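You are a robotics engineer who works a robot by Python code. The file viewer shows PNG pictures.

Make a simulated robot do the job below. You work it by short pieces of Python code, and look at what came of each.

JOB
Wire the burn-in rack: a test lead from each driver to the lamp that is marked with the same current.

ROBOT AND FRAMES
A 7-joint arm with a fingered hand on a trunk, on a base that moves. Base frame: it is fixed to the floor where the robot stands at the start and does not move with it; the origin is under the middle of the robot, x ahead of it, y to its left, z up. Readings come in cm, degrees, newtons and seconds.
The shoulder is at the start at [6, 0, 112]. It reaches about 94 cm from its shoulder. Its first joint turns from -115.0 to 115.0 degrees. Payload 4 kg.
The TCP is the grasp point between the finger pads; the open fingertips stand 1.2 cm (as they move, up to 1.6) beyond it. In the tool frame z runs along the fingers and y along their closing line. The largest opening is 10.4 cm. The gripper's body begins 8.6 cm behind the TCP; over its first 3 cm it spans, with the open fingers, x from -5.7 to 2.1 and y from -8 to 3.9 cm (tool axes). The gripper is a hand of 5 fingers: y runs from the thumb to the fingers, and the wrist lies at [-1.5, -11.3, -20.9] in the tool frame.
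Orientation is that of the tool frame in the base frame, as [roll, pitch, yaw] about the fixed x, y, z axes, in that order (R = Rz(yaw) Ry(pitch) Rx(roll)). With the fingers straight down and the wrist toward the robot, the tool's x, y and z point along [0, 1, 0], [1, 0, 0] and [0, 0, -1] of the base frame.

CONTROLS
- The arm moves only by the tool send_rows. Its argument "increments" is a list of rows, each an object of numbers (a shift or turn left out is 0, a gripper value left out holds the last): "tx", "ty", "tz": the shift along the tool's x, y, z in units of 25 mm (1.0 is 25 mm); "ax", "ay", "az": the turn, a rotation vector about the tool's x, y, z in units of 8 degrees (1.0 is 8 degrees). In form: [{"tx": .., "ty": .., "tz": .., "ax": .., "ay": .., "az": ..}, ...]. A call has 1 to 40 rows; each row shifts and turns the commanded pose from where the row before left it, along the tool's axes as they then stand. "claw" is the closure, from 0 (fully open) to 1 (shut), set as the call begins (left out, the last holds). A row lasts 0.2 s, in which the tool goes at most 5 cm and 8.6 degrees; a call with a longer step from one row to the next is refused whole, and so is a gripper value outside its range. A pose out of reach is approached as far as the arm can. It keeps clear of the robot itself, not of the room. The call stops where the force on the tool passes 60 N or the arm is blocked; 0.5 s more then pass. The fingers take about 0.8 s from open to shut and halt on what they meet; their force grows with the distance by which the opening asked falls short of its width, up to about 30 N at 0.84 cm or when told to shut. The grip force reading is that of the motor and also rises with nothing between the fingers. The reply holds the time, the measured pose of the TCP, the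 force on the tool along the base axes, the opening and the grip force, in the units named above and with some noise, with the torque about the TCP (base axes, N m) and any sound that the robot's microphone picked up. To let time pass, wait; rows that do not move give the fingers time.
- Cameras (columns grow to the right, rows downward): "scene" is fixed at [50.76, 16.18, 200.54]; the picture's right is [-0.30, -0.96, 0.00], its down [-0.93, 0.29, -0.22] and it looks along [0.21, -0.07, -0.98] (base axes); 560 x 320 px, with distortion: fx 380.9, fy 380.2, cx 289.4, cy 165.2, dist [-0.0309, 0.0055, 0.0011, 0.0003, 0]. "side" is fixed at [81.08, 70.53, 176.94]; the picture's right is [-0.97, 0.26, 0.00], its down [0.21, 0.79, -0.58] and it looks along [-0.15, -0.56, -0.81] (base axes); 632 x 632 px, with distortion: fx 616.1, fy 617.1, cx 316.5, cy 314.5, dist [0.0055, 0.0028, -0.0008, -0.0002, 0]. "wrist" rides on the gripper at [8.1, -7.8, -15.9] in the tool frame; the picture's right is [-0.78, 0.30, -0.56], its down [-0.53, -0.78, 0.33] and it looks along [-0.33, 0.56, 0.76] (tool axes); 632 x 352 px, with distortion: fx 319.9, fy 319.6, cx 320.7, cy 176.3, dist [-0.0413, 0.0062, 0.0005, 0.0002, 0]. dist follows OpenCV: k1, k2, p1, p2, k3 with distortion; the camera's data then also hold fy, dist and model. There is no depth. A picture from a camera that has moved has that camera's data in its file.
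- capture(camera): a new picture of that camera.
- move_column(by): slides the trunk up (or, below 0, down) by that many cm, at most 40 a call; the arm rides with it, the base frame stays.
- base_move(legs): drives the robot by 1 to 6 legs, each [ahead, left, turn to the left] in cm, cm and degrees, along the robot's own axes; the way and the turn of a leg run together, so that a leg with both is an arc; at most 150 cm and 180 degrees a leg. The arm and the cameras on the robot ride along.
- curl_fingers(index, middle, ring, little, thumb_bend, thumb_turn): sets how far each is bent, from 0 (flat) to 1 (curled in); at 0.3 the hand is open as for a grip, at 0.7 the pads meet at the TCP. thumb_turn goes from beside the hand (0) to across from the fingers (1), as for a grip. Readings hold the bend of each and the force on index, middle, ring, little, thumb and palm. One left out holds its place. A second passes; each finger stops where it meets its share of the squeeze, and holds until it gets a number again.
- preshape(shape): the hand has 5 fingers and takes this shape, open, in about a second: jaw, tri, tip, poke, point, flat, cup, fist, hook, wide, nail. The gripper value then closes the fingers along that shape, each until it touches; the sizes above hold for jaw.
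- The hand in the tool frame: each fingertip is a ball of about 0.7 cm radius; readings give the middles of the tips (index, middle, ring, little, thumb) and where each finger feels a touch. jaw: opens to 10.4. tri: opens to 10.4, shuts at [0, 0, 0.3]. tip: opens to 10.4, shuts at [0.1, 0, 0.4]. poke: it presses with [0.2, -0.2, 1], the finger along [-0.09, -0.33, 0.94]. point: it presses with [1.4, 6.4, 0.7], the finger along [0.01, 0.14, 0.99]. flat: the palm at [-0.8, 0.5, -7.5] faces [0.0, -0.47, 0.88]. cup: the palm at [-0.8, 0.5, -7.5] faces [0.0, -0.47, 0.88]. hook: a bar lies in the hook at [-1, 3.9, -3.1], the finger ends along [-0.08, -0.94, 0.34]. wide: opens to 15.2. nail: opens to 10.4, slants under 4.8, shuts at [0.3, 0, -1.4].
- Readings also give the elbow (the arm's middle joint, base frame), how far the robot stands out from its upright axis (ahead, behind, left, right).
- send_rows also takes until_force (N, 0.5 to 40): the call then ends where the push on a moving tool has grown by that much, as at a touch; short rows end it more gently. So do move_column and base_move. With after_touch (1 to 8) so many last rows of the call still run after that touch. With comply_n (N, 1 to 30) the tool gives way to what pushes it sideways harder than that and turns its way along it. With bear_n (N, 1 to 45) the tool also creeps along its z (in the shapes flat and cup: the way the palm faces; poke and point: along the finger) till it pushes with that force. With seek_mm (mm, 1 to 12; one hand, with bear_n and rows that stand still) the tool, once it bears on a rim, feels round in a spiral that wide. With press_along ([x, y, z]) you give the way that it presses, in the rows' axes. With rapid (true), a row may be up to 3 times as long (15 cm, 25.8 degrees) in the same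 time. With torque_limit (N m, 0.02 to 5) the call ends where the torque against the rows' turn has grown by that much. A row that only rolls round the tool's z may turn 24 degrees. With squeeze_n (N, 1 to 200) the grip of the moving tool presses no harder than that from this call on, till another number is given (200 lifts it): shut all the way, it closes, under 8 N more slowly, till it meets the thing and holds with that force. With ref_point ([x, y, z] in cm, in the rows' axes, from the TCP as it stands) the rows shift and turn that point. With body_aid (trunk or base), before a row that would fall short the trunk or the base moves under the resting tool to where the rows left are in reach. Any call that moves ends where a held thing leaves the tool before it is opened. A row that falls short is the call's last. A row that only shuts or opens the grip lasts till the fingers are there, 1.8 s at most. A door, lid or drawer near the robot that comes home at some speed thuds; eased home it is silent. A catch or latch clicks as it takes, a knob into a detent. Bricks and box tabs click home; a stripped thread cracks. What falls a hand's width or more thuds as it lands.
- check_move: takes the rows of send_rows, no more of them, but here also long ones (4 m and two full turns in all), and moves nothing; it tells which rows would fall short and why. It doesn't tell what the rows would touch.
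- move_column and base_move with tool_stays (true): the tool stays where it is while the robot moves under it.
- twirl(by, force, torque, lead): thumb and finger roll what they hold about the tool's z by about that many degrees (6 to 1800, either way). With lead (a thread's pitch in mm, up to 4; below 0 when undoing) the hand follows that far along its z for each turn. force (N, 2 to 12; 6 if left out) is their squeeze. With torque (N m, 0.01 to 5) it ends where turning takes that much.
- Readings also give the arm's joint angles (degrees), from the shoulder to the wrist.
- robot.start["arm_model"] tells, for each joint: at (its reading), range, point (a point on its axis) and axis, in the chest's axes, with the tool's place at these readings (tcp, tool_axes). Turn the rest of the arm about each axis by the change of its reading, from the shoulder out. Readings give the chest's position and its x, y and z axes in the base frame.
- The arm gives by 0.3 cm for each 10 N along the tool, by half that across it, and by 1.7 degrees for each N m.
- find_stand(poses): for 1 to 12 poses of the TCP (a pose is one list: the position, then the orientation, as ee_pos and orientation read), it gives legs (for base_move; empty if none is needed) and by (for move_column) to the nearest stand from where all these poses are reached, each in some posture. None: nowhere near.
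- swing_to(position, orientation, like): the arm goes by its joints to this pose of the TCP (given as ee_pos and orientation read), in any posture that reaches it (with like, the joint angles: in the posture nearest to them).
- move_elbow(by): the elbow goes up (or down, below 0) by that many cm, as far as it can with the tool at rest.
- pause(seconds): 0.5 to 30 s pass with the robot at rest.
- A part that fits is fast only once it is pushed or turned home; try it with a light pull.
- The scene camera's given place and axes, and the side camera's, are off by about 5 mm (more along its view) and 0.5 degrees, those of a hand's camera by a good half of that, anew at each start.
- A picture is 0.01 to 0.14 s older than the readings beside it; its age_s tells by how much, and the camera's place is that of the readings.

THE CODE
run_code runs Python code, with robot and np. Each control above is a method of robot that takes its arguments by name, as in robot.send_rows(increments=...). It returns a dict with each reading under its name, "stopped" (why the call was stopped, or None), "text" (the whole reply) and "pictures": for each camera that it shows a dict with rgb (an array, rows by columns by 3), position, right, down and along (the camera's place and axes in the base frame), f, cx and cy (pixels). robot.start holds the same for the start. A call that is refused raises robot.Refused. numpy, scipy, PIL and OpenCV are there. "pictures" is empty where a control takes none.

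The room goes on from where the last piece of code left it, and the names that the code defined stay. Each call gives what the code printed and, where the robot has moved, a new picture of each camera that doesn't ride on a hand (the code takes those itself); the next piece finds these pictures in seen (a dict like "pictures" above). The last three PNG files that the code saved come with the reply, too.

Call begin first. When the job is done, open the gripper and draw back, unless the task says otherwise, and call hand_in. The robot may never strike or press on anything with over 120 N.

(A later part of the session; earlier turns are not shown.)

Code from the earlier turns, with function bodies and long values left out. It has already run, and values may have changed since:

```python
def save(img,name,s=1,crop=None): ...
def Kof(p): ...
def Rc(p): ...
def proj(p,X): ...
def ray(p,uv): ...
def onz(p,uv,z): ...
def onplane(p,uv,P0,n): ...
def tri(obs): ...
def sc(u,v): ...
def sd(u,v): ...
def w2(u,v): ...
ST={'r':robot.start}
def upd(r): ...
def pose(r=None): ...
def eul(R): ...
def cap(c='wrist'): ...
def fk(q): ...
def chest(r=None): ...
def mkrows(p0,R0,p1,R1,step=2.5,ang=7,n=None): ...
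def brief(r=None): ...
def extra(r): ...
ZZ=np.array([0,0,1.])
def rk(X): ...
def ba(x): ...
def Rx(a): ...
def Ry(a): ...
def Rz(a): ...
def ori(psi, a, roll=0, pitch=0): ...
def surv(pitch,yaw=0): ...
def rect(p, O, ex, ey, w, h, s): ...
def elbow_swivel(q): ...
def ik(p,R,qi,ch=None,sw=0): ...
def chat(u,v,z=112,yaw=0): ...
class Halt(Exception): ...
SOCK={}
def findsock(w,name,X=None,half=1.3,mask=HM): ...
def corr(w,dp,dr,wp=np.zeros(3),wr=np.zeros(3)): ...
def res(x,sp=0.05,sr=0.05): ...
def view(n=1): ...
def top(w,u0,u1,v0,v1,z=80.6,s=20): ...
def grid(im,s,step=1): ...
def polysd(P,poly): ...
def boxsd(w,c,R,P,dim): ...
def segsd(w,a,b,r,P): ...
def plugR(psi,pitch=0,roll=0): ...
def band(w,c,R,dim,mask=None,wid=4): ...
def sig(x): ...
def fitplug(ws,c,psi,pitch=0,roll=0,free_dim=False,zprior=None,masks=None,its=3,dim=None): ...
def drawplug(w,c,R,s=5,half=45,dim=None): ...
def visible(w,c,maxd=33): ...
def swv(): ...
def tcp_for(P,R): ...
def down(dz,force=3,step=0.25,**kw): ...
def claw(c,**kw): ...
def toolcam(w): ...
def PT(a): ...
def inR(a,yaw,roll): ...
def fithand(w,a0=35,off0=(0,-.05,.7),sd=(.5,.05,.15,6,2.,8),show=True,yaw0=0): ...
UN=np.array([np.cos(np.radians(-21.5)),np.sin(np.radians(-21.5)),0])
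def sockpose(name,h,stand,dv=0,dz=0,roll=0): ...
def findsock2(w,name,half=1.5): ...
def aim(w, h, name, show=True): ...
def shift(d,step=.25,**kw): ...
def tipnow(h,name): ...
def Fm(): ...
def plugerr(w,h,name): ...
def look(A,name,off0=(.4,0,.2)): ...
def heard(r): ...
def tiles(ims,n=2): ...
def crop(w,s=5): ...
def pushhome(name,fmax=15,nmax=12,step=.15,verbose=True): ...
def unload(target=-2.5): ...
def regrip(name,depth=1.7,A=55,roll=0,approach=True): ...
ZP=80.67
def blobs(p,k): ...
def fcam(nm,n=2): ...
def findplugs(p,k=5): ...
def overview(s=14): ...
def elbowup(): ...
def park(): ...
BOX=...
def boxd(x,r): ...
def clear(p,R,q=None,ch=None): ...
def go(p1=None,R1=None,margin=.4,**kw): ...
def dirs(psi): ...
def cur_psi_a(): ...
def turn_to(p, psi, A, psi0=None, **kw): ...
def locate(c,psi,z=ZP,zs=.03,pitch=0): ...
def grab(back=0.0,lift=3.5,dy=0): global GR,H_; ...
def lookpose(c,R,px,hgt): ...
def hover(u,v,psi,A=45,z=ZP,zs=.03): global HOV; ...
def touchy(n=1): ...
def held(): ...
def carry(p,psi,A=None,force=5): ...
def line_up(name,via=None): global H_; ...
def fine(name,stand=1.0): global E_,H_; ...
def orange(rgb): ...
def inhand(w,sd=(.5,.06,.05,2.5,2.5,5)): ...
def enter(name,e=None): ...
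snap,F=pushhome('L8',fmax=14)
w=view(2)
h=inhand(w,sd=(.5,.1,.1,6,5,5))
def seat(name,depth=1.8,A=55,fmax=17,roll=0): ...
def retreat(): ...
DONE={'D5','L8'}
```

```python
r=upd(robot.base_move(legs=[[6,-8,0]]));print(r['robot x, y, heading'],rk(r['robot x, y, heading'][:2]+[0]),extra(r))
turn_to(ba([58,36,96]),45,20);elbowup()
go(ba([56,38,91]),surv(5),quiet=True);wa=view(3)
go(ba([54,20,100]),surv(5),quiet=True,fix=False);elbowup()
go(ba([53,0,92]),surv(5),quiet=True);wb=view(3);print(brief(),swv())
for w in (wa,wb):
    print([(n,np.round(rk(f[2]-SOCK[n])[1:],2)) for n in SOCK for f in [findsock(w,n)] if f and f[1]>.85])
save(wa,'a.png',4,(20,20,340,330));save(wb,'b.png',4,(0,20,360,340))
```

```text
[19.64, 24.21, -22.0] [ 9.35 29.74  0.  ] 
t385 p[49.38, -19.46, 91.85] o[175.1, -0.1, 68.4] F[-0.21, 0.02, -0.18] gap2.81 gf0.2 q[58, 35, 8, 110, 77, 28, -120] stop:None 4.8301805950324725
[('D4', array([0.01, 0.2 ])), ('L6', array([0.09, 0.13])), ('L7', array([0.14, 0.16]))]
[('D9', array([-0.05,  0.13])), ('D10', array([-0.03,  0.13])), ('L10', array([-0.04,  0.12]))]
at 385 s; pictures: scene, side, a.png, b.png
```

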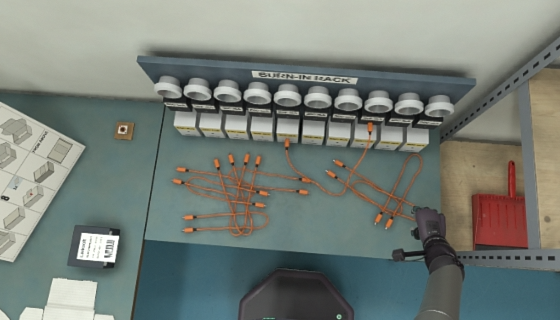

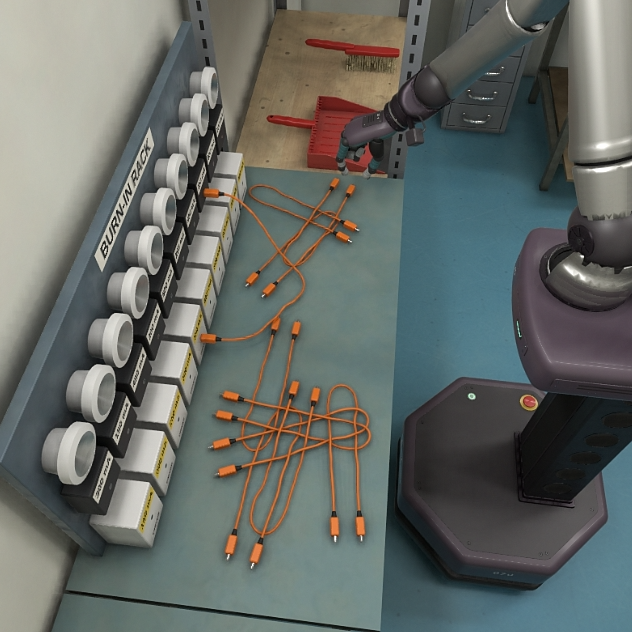

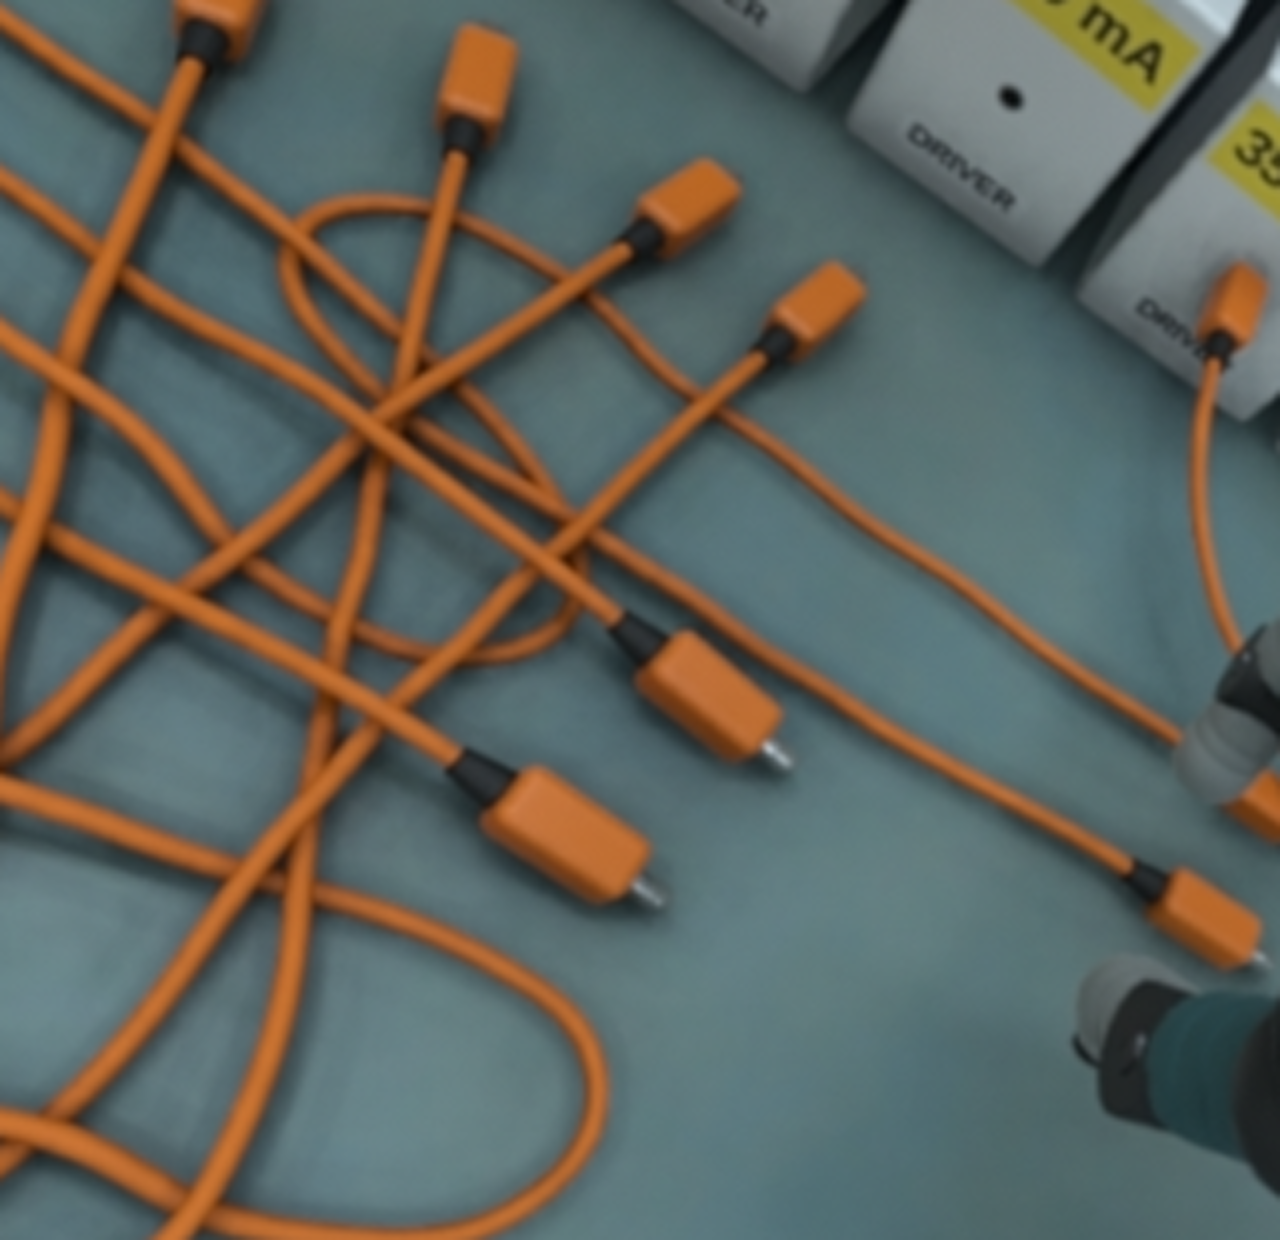

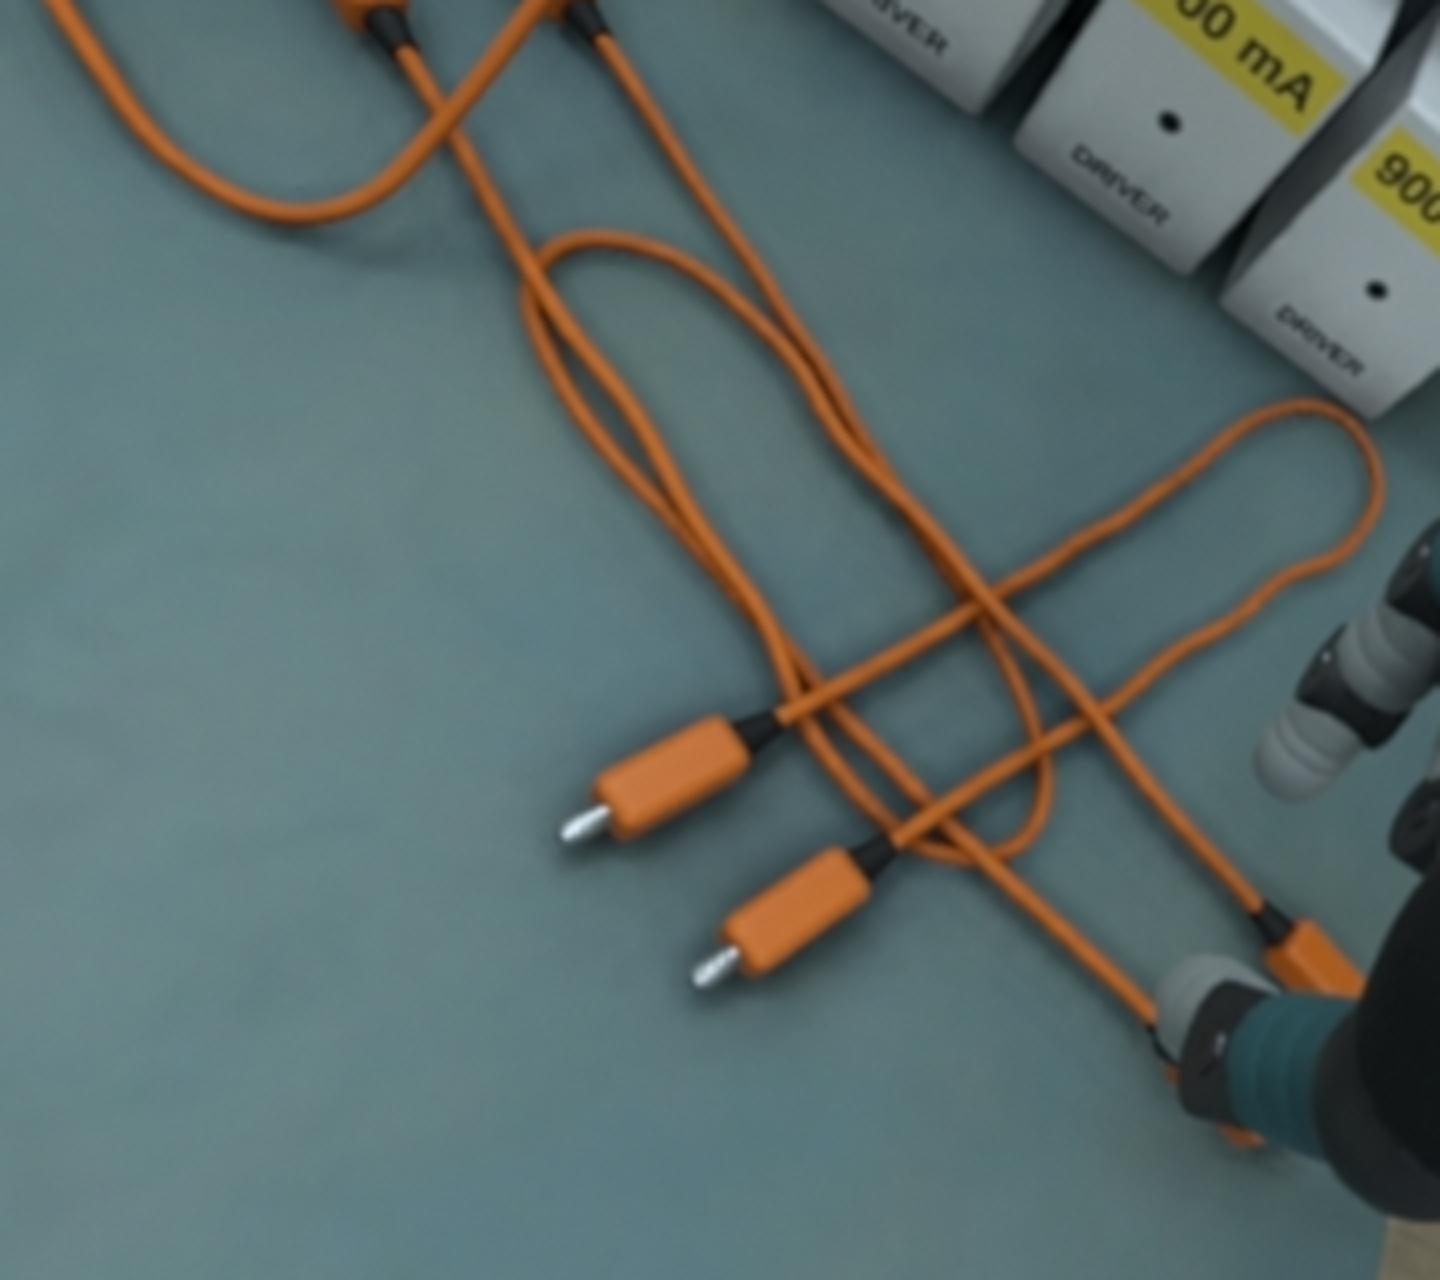

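```python
go(ba([55,4,96]),quiet=True,fix=False)
hover(57.6,-8.1,-98,40)
grab()
```

```text
look1 [  57.96   -8.     80.66 -108.57   -2.54   -5.81] 0.16 [490]
Traceback (most recent call last):
  File "code42", line 3, in <module>
    hover(57.6,-8.1,-98,40)
    ~~~~~^^^^^^^^^^^^^^^^^^
  File "code35", line 21, in hover
    go(lookpose(c,R,(290,228),2.2),R,quiet=True,step=1.2)
    ~~^^^^^^^^^^^^^^^^^^^^^^^^^^^^^^^^^^^^^^^^^^^^^^^^^^^
  File "code34", line 27, in go
    if c[0]<min(margin,c0-.1): raise Halt('clearance %s at step %d/%d %s'%(c,i,n,rk(p)))
                               ^^^^^^^^^^^^^^^^^^^^^^^^^^^^^^^^^^^^^^^^^^^^^^^^^^^^^^^^^
Halt: clearance (np.float64(0.17152646691146156), 'lamps', 2) at step 1/2 [60.09 -4.48 83.91]
at 400 s; pictures: scene, side
```

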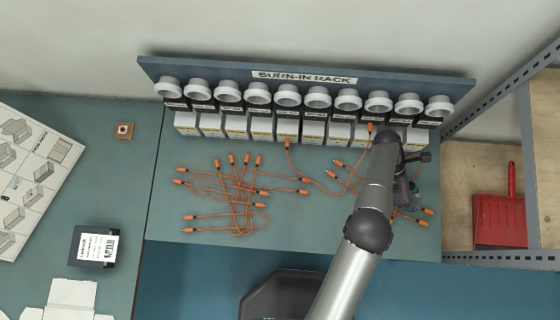

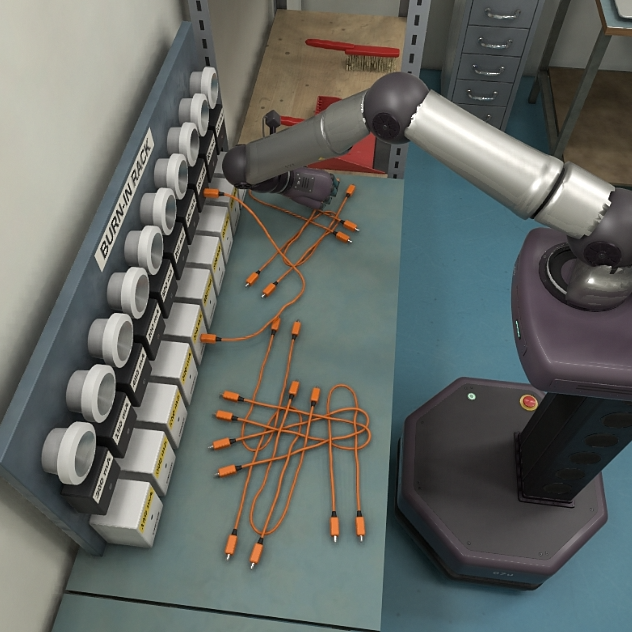

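```python
c=ba([57.96,-8.0,ZP]);R=ori(-101,38)
go(tcp_for(c+ZZ*2.0-dirs(-101)[0]*1.0,R),R,quiet=True,step=1)
w,x,e,n=locate(c,-108.5);print(x[:6],e,n,brief(),clear(*pose()))
save(drawplug(w,ba(x[:3]),plugR(*x[3:6]),s=4,half=70),'a.png')
HOV=dict(c=(ba(x[:3])+c)/2,psi=-101,A=38,pitch=0)
grab()
```

```text
[  58.03   -8.04   80.66 -108.87   -3.81   -4.02] 0.1148368074294049 [401] t403 p[51.55, -27.72, 83.26] o[179.5, -38.0, -122.4] F[0.01, -0.21, -0.32] gap2.14 gf0.1 q[23, 77, 0, 49, 142, -91, 13] stop:None (np.float64(2.5659160089653197), 'lamps', 2)
 down z 81.3 [0.1, 0.1, 0.0, 0.0, 0.2, 0.0] stopped in row 10: the force on the tool changed by as much as was asked; the commanded pose now lies on the r
 shut 0.85 13.6 [12.4, 0.0, 0.0, 0.0, 12.8, 0.0] touch: [[0.14, 0.58, 0.38], -, -, -, [0.08, -0.72, 0.3]]
 held [ 0.21 -0.05  0.52 38.01  1.1  -5.53] 0.09 w0 0.51 gf 13.3 F [-0.21 -0.04 -0.2 ] touch: [[0.26, 0.63, 0.4], -, -, -, [0.09, -0.75, 0.27]]
at 413 s; pictures: scene, side, a.png, b.png
```

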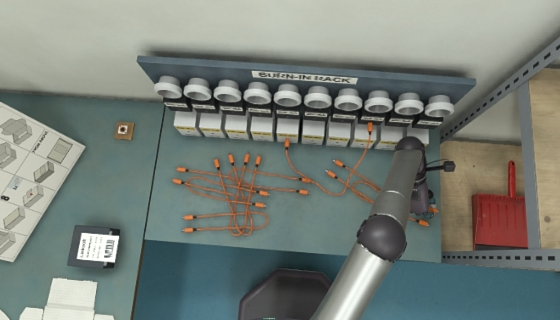

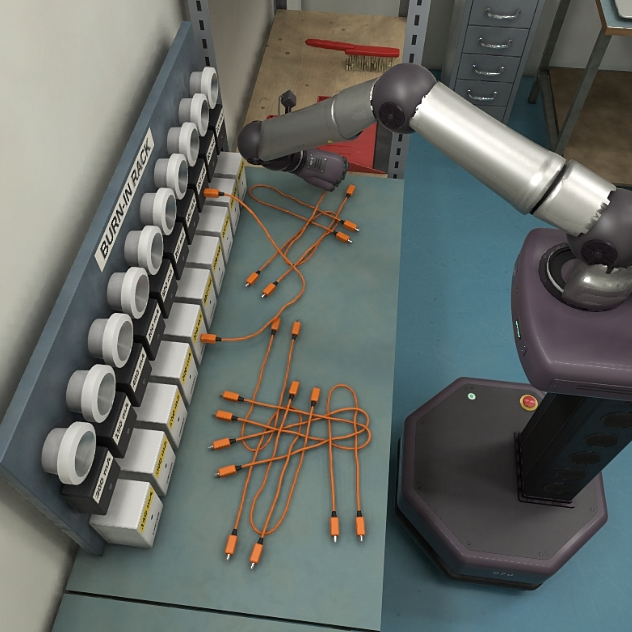

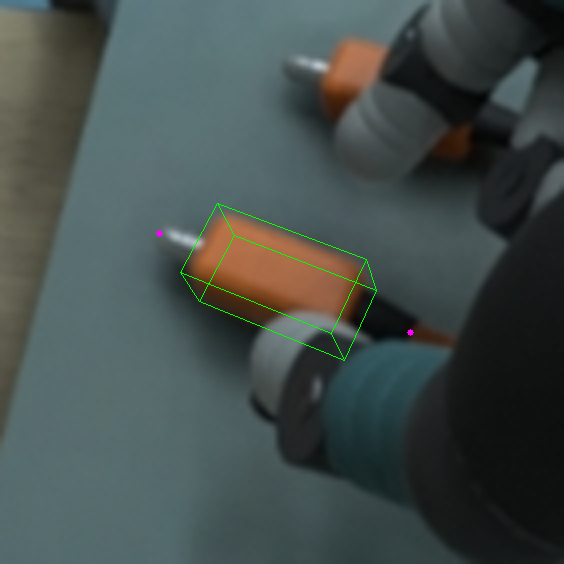

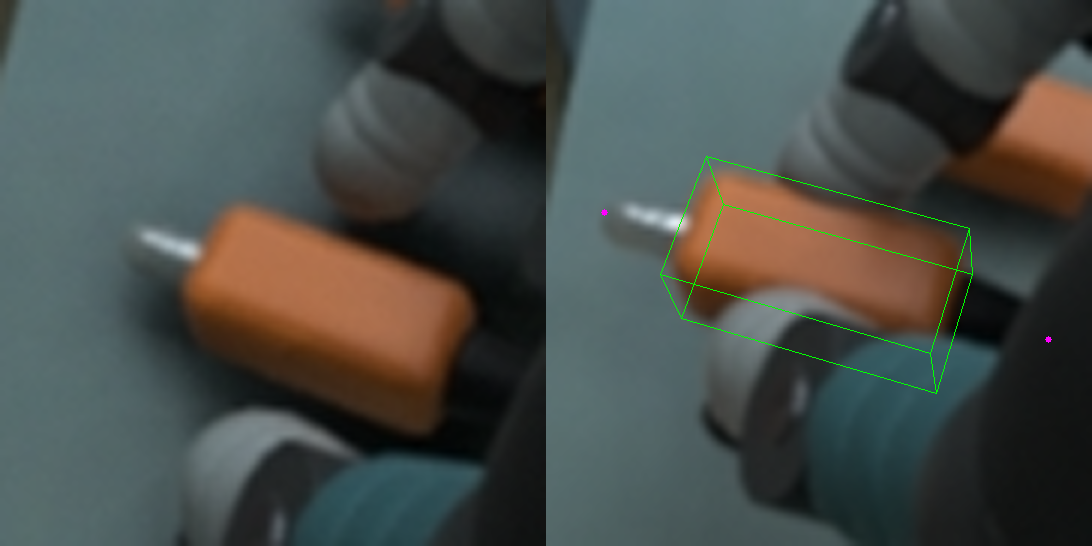

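```python
def plug_in(name,do_retreat=True):
    im0=aim(view(1),H_,name)[3]
    depth,F=enter(name)
    w=view(2);h=inhand(w,sd=(.5,.1,.1,5,5,5));im1=aim(w,h,name)[3];print(' in',h['x'])
    save(np.hstack([im0,im1]),'a.png')
    if depth<.28 or F[0]<-7 or abs(h['x'][3]-H_['x'][3])>7 or abs(h['x'][4]-H_['x'][4])>7: raise Halt('pin may be off the hole')
    snap,F=pushhome(name,fmax=7.5,nmax=6)
    unload(-1.5);claw(.74)
    if not snap: snap=seat(name)
    if snap:
        DONE.add(name)
        if do_retreat: retreat()
    return snap
line_up('D10',via=[[58,-5,88,-55]])
plug_in('D10')
```

```text
a [ 0.3  -0.07  0.51 34.92  2.25 -2.79] 0.2 F [0.04 0.06 0.09]
 b [ 0.26 -0.08  0.52 36.91  1.42 -2.8 ] 0.08
 c [ 0.35 -0.15  0.41 31.56 -0.99  8.23] 0.27 aim [ 1.13 -0.14 -0.28] 0.92 [-3.02  2.53] F [ 0.41  0.03 -0.24] t428 p[67.51, -28.7, 85.22] o[-180.0, -37.2, -20.3] F[0.39, -0.12, -0.24] gap0.85 gf13.3 q[20, 58, -7, 89, 52, -20, 24] stop:None -6
 enter depth 0.43 [0.62 0.31 0.16] F [-2.32 -0.77  0.09] [] 
 in [ 0.21 -0.07  0.53 36.51  2.48 -2.2 ]
 push [(-3.1, -1.2, 0.0, -2.01), (-4.4, -0.8, 0.6, -1.97), (-5.7, -0.5, 0.8, -1.88), (-6.8, -1.1, 1.2, -1.7), (-8.5, -1.2, 1.8, -1.73)]
 regrip gap 0.69 gf 30.1 [ 0.66 -1.63 -0.11] touch: [[0.24, 0.64, 0.42], -, -, -, [0.01, -0.65, 0.16]]
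 push [(-3.4, -1.5, 0.3, -2.3), (-4.0, -1.2, 0.1, -2.29), (-7.8, -0.7, 1.0, -2.09), (-8.6, 0.0, 1.3, -2.11), (-10.3, -0.7, 1.1, -1.98), (-8.3, -0.5, 1.0, -1.76, 'heard: snap'), (-8.9, -0.9, 1.4, -1.82), (-12.4, 1.0, 2.4, -1.79)]
D10 SNAP
at 470 s; pictures: scene, side, w.png, a.png, b.png
```

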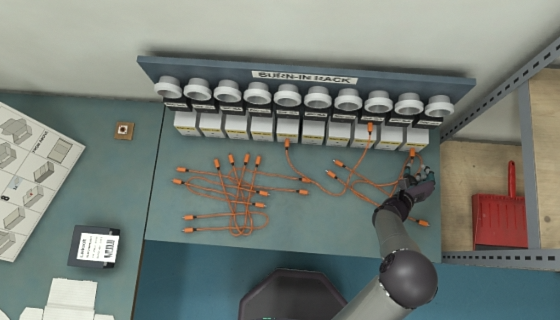

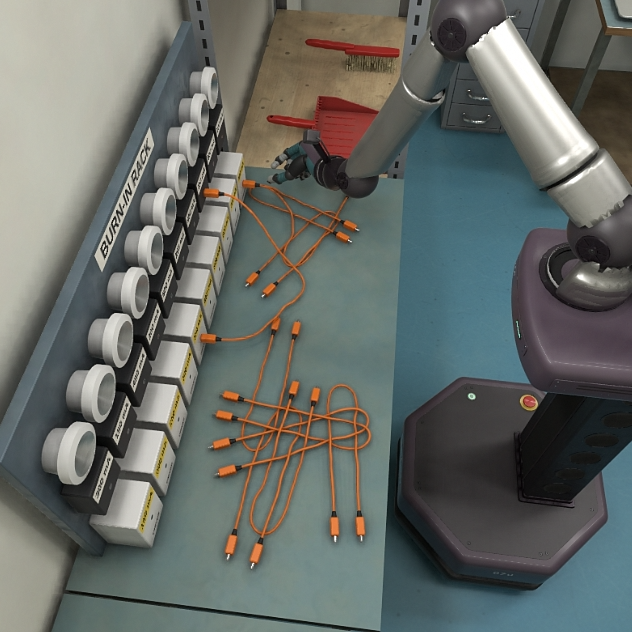

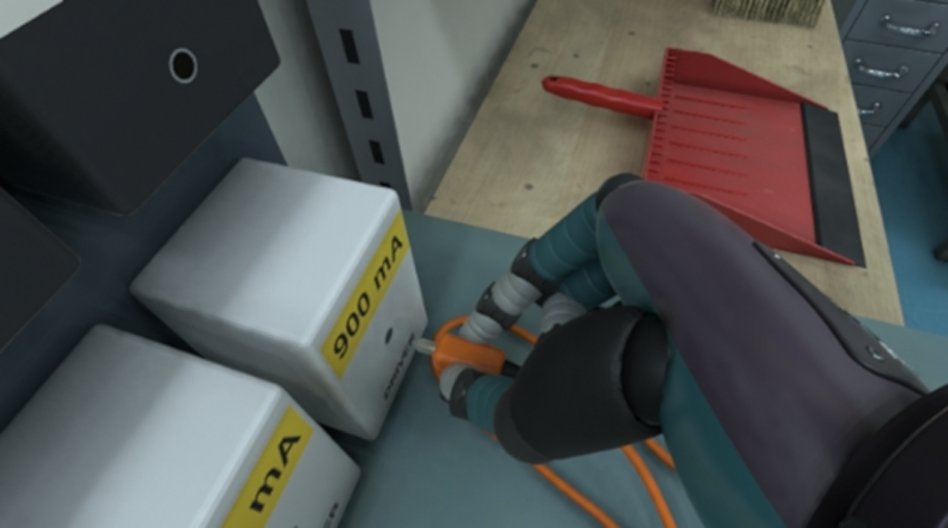

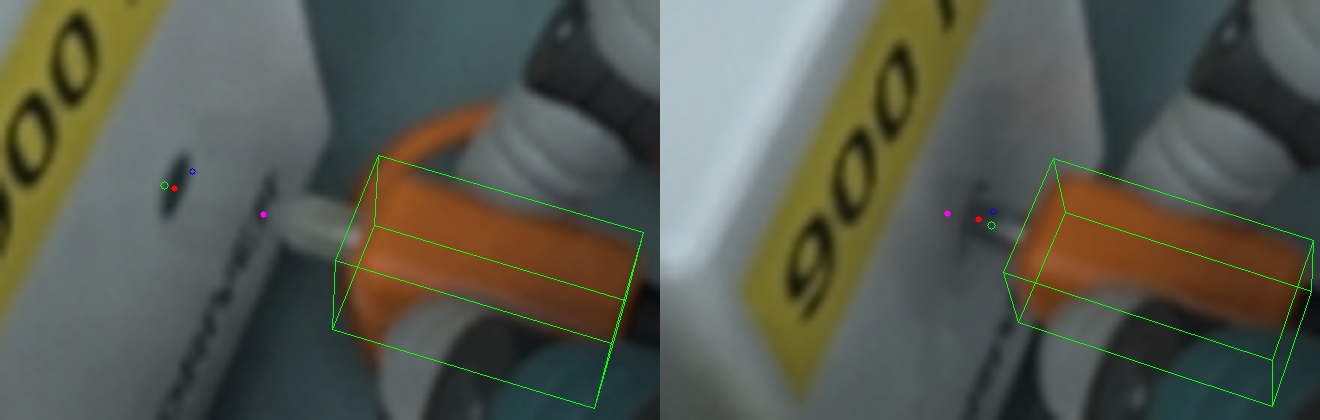

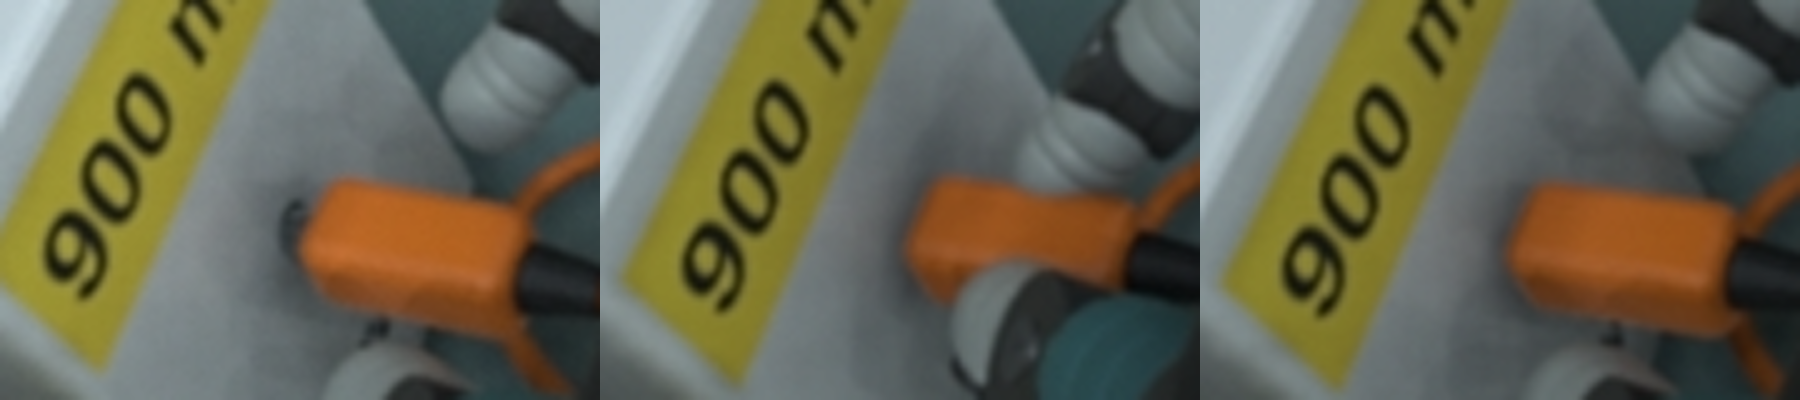

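```python
def inhand(w,sd=None):
    ty=touchy();ty=-.1 if ty is None else ty
    GR.setdefault('ty',[]).append(ty)
    h=fithand(w,a0=GR['A'],off0=(.35,np.mean(GR['ty'][-3:]),GR['w']),sd=sd or (.5,.06,.05,2.5,2.5,5))
    if sd is None:
        if h['rms']<.165: GR['best']=h
        elif 'best' in GR and np.linalg.norm(h['tip']-GR['best']['tip'])<.6: print('  (poor fit %.2f, keep last)'%h['rms'],h['x']);return GR['best']
    return h
def park():
    p=rk(pose()[0])
    go(ba([min(p[0],62),p[1],max(p[2],100)]),fix=False,quiet=True,until_force=6)
    b=rk(ST['r']['robot x, y, heading'][:2]+[0])
    elbowup()
    turn_to(ba([b[0]+38,min(b[1]+14,60),116]),10,25)
park();print(brief(),swv());PLS=overview()
```

```text
t482 p[60.03, 23.39, 116.04] o[-180.0, -25.1, -11.6] F[-0.4, -0.1, 0.4] gap2.86 gf0.0 q[-14, -4, 33, 114, 138, -80, -33] stop:None -2.628961119283835
0:(61.2,72.6,80) 1:(65.2,71.8,88) 2:(50.1,67.3,98) 3:(46.1,66.8,99) 4:(68.2,60.6,22) 5:(70.0,56.1,23) 6:(70.7,50.9,-7) 7:(70.2,47.1,-10) 8:(55.7,45.2,-96) 9:(59.5,44.3,-98) 10:(76.8,35.9,-7) 11:(60.9,31.8,-93) 12:(65.0,31.1,-85) 13:(67.3,23.3,63) 14:(71.2,20.9,71) 15:(54.5,7.8,142) 16:(53.1,4.5,143) 17:(53.9,-6.3,-100)
at 482 s; pictures: scene, side, ov.png
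```

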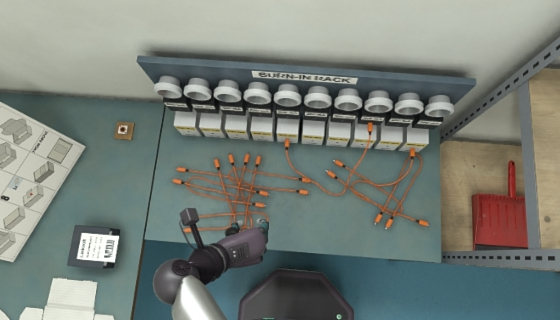

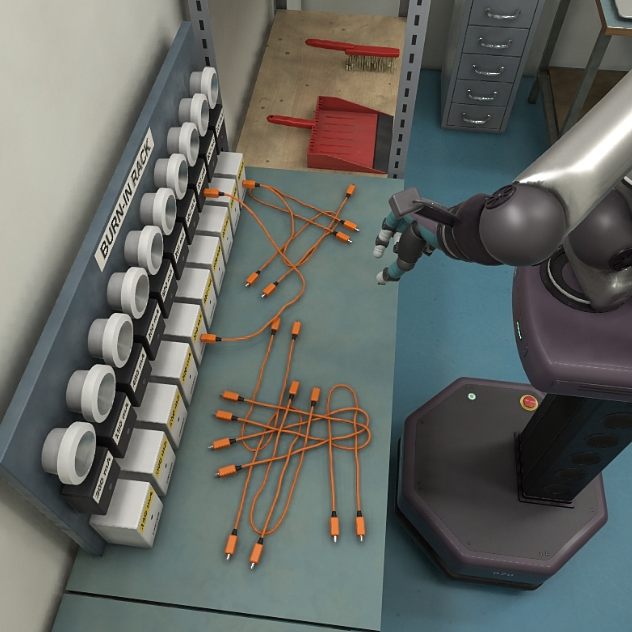

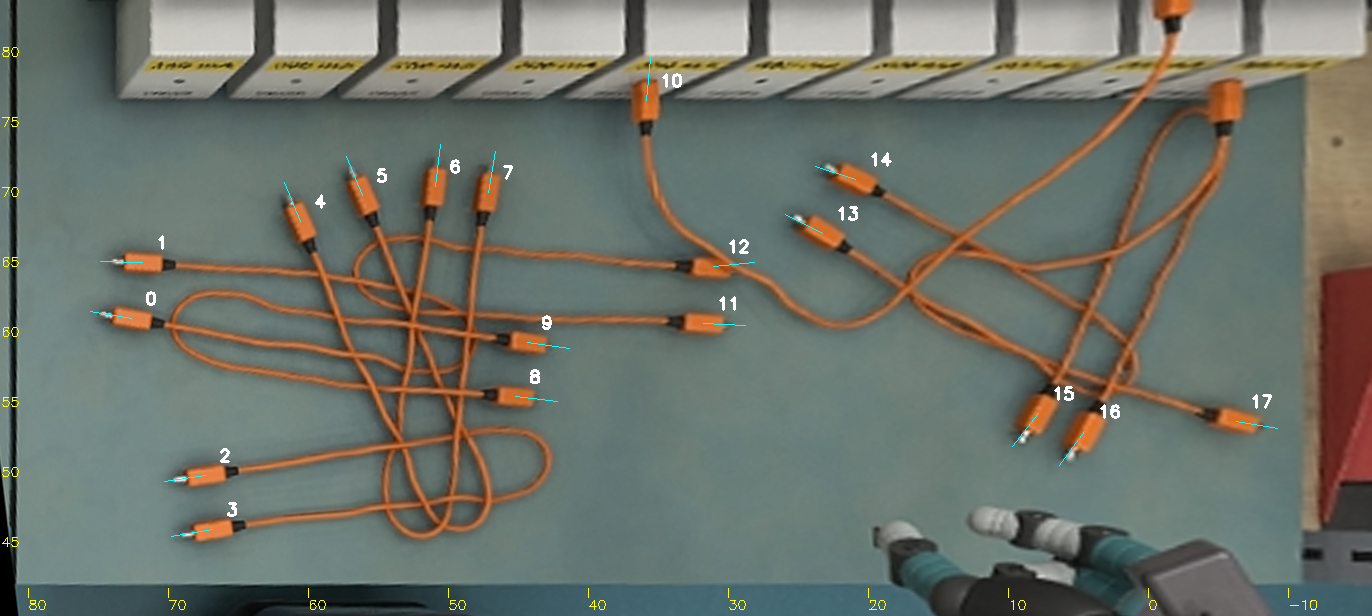

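```python
BOX.pop('shelf')
BOX.update({'post1':([39.5,-120,0],[48,-13,200]),'post2':([76,-120,0],[90,-13,200]),'shelfup':([39.5,-120,116],[90,-13,200]),'shelflo':([39.5,-120,0],[90,-13,80]),'shelfin':([39.5,-120,0],[90,-21,200])})
for sw in (-15,0,15):
  q=np.array(ST['r']['joint angles'])
  for x,ps in [([52,30,100],10),([54,20,96],50),([55,14,93],90),([56,10,91],125),([56,7,87],156),([54.5,7.8,81.3],156)]:
    R=ori(ps,35);q,e=ik(ba(x),R,q,sw=sw);print(sw,ps,q.round(),round(e,2),clear(ba(x),R,q))
```

```text
-15 10 [-77.  17. -59. 139. 104. -29.   2.] 0.0 (np.float64(21.926608177155966), 'table', 10)
-15 50 [-112.  -18. -139.  139.  -34.  -19.   55.] 2.36 (np.float64(17.926608177155966), 'table', 10)
-15 90 [-109.  -18. -147.  125. -121.  -35.  104.] 11.0 (np.float64(8.583524413829654), 'post1', 2)
-15 125 [-110.  -18. -147.  117. -144.  -51.   98.] 19.16 (np.float64(3.3087079763011493), 'post1', 2)
-15 156 [-112.  -18. -147.  115. -160.  -60.   80.] 25.81 (np.float64(7.101311415426411), 'shelfin', 2)
-15 156 [-112.  -18. -147.  120. -160.  -54.   78.] 28.02 (np.float64(3.2266081771559643), 'table', 10)
0 10 [-23.  10.  -0. 139.  95. -43.   6.] 0.0 (np.float64(21.926608177155966), 'table', 10)
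0 50 [ 30.  20.  -0. 137. -44. -30.  70.] 0.0 (np.float64(17.926608177155966), 'table', 10)
0 90 [  45.   39.   -0.  108. -110.  -53.   91.] 0.0 (np.float64(8.583524413829654), 'post1', 2)
0 125 [  43.   56.   -0.   78. -136.  -78.   91.] 0.0 (np.float64(3.3087079763011493), 'post1', 2)
0 156 [  38.   71.   -0.   53. -152.  -97.   80.] 0.0 (np.float64(6.409605368703206), 'shelfup', 'arm0.8')
0 156 [  38.   76.   -0.   55. -152.  -92.   77.] 0.0 (np.float64(3.2266081771559643), 'table', 10)
15 10 [ 32.  17.  59. 139.  89. -57.   7.] 0.0 (np.float64(21.926608177155966), 'table', 10)
15 50 [ 65.  25.  38. 137. -26. -22.  44.] 0.0 (np.float64(17.926608177155966), 'table', 10)
15 90 [ 63.  42.  23. 108.  56.  42. -81.] 0.0 (np.float64(8.583524413829654), 'post1', 2)
15 125 [ 54.  57.  18.  78.  31.  72. -81.] 0.0 (np.float64(3.1283437866525787), 'post1', 'arm0.8')
15 156 [ 45.  72.  16.  53.  15.  95. -93.] 0.0 (np.float64(5.643854748521904), 'shelfup', 'arm0.6')
15 156 [ 45.  77.  15.  55.  14.  89. -96.] 0.0 (np.float64(3.2266081771559643), 'table', 10)
at 482 s; pictures: none, as the robot has not moved
```

```python
go(ba([56,32,104]),ori(30,35),fix=False,quiet=True);elbowup()
turn_to(ba([56,24,100]),90,35);print(brief(),swv())
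turn_to(ba([54,26,100]),155,35);print(brief(),swv())
go(ba([55,9,97]),fix=False,quiet=True);elbowup();print(brief(),swv())
hover(54.5,7.8,153,35,z=80.75,zs=.05)
```

```text
t488 p[60.73, 1.61, 99.95] o[-179.6, -35.2, 68.4] F[-0.6, 0.5, 0.9] gap2.88 gf0.1 q[68, 30, 42, 118, -125, -33, 112] stop:None 19.888299947529784
t492 p[59.66, 4.22, 100.07] o[-180.0, -34.8, 133.4] F[0.2, -0.1, -0.2] gap2.88 gf0.0 q[37, 42, 20, 88, -153, -81, 97] stop:None 13.707634836903932
t494 p[54.43, -11.85, 96.93] o[179.9, -34.9, 133.3] F[-0.8, 0.1, 0.3] gap2.88 gf0.0 q[39, 57, 2, 63, -152, -100, 84] stop:None 1.5396771195385075
 look1 [ 54.65   7.59  80.75 151.2   -2.5   -0.43] 0.11 [518]
 look2 [ 54.58   7.43  80.74 150.38  -4.38  -0.05] 0.09 [575] t500 p[54.28, -15.42, 83.19] o[180.0, -34.9, 129.7] F[0.14, 0.17, 0.27] gap2.26 gf0.0 q[38, 76, -6, 50, -145, -96, 79] stop:None -6
at 500 s; pictures: scene, side, a.png
```

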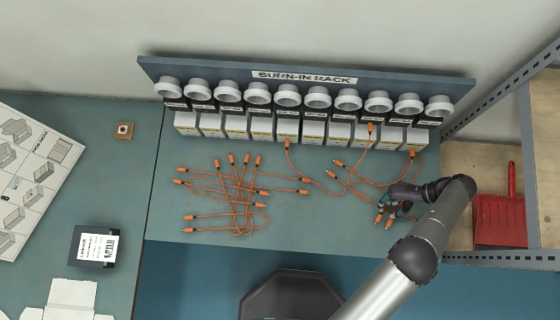

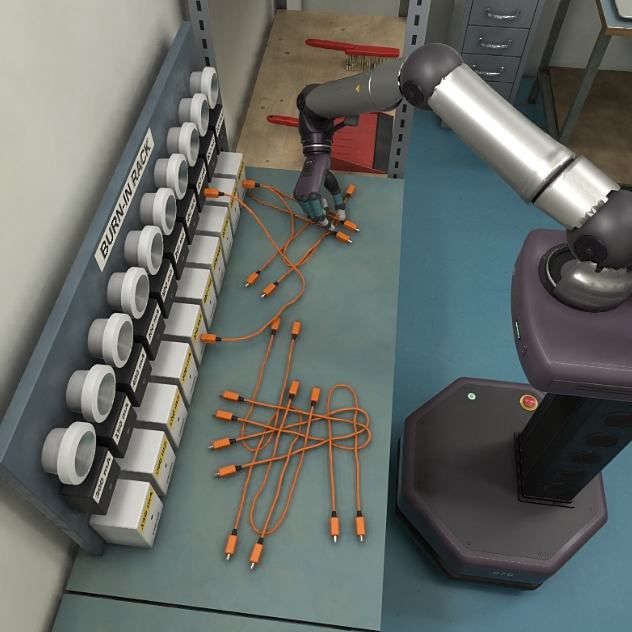

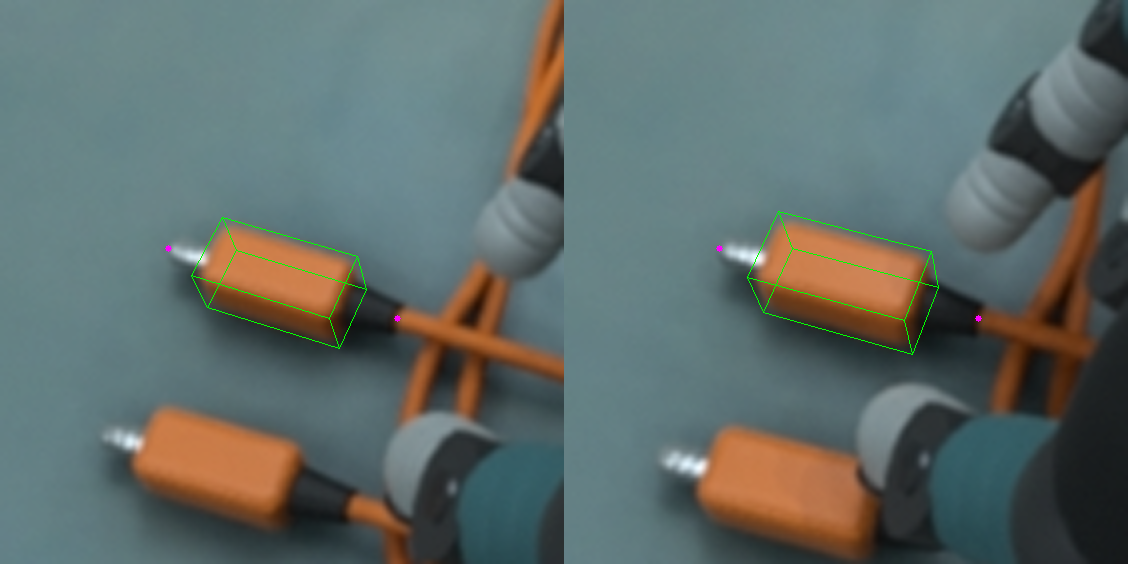

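```python
grab(dy=.12)
line_up('D9',via=[[54,12,88,140],[55,13,89,70],[59,5,88,10]])
```

```text
down z 81.3 [0.0, 0.1, 0.1, 0.0, 0.3, 0.1] touch: [-, -, -, -, [-0.55, -2.38, 0.65]] | stopped in row 12: the force on the tool changed by as much as was
 shut 0.75 14.1 [13.3, 0.0, 0.0, 0.1, 13.3, 0.0] touch: [[0.05, 0.78, 0.39], -, -, -, [0.05, -0.45, 0.28]]
 held [ 0.37  0.05  0.61 36.29 -2.23 -3.  ] 0.09 w0 0.59 gf 13.3 F [-0.27  0.02 -0.55] touch: [[0.01, 0.77, 0.41], -, -, -, [0.0, -0.52, 0.28]]
 a [ 0.4   0.03  0.59 34.77 -1.16 -3.07] 0.1 F [ 0.13 -0.14 -0.11]
 b [ 0.4   0.03  0.59 34.77 -1.1  -2.41] 0.09
 c [ 0.4   0.02  0.59 34.66 -1.04 -1.75] 0.1 aim [ 1.26 -0.01 -0.18] 0.89 [-2.58 -0.03] F [0.14 0.16 0.15] t534 p[70.29, -21.03, 85.49] o[-180.0, -34.8, -22.5] F[0.19, 0.1, 0.15] gap0.76 gf12.9 q[6, 56, -12, 94, 73, -23, 14] stop:None -10
at 534 s; pictures: scene, side, b.png, a.png, w.png
```

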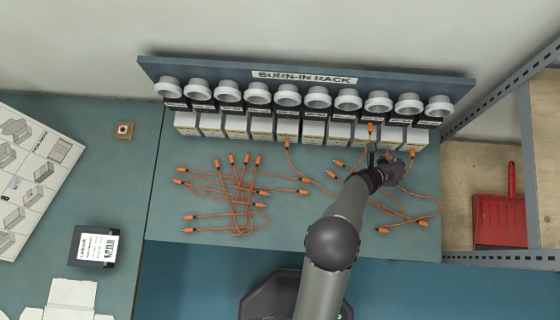

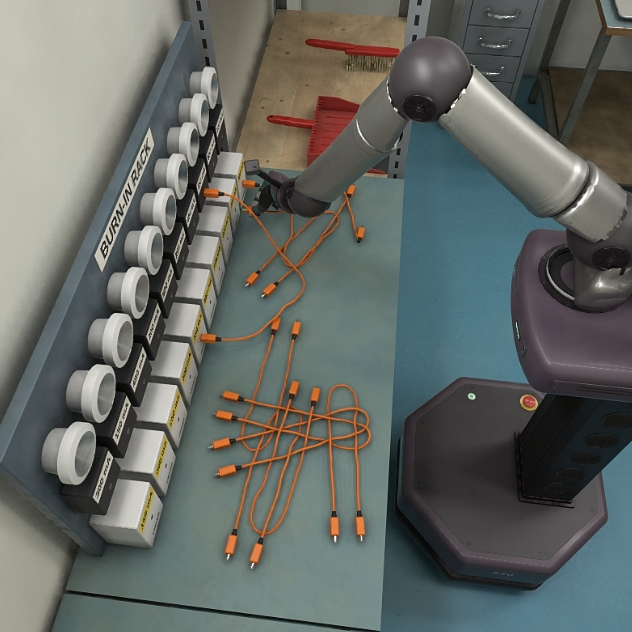

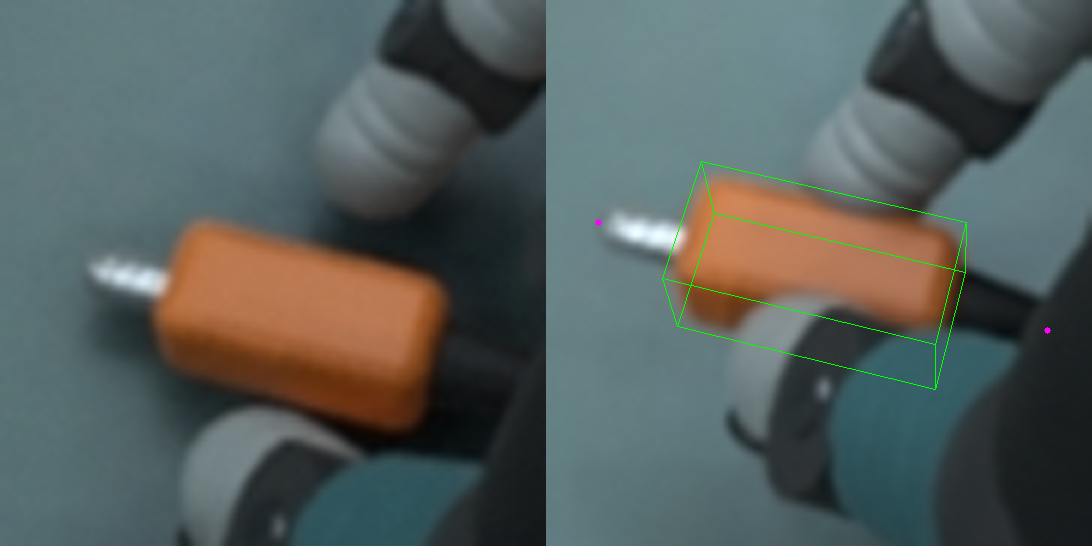

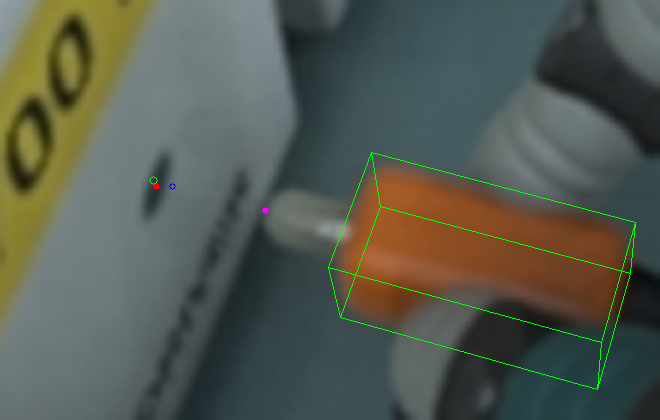

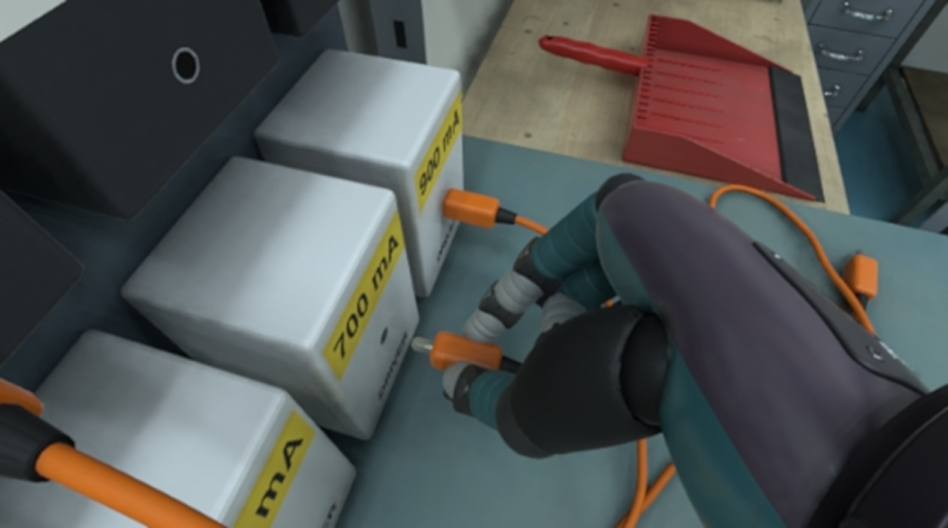

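```python
plug_in('D9')
park();PLS=overview()
```

```text
enter depth 0.49 [ 0.67 -0.04 -0.15] F [-3.54  0.04 -0.23] [] 
 in [ 0.33  0.04  0.58 35.24 -2.01 -1.5 ]
 push [(-5.2, 0.1, 0.9, -2.03), (-6.6, 0.2, 0.7, -1.98), (-8.1, -0.1, 0.7, -1.94)]
 regrip gap 0.54 gf 30.1 [ 0.25 -0.49 -0.19] touch: [[0.08, 0.85, 0.37], -, -, -, [-0.02, -0.46, 0.35]]
 push [(-1.6, -1.0, 0.2, -2.16), (-5.8, -0.5, 0.7, -2.06), (-8.5, -0.7, 1.0, -2.02), (-8.9, -1.1, 1.6, -2.0), (-10.7, -0.2, 1.7, -2.11), (-12.3, -0.9, 1.1, -2.08), (-16.3, -0.1, 2.5, -1.95), (-16.7, -0.2, 1.8, -1.91), (-19.2, 0.2, 2.5, -1.84)]
D9 no snap
0:(61.2,72.6,81) 1:(65.2,71.8,88) 2:(50.1,67.3,98) 3:(46.1,66.8,99) 4:(68.2,60.6,21) 5:(70.0,56.1,24) 6:(70.7,50.9,-6) 7:(70.2,47.1,-10) 8:(55.7,45.2,-96) 9:(59.5,44.3,-98) 10:(76.8,35.9,-7) 11:(60.9,31.8,-93) 12:(65.0,31.1,-85) 13:(67.3,23.3,60) 14:(71.2,21.0,71) 15:(76.8,-5.6,-11) 16:(53.8,-6.3,-96)
at 588 s; pictures: scene, side, a.png, b.png, ov.png
```

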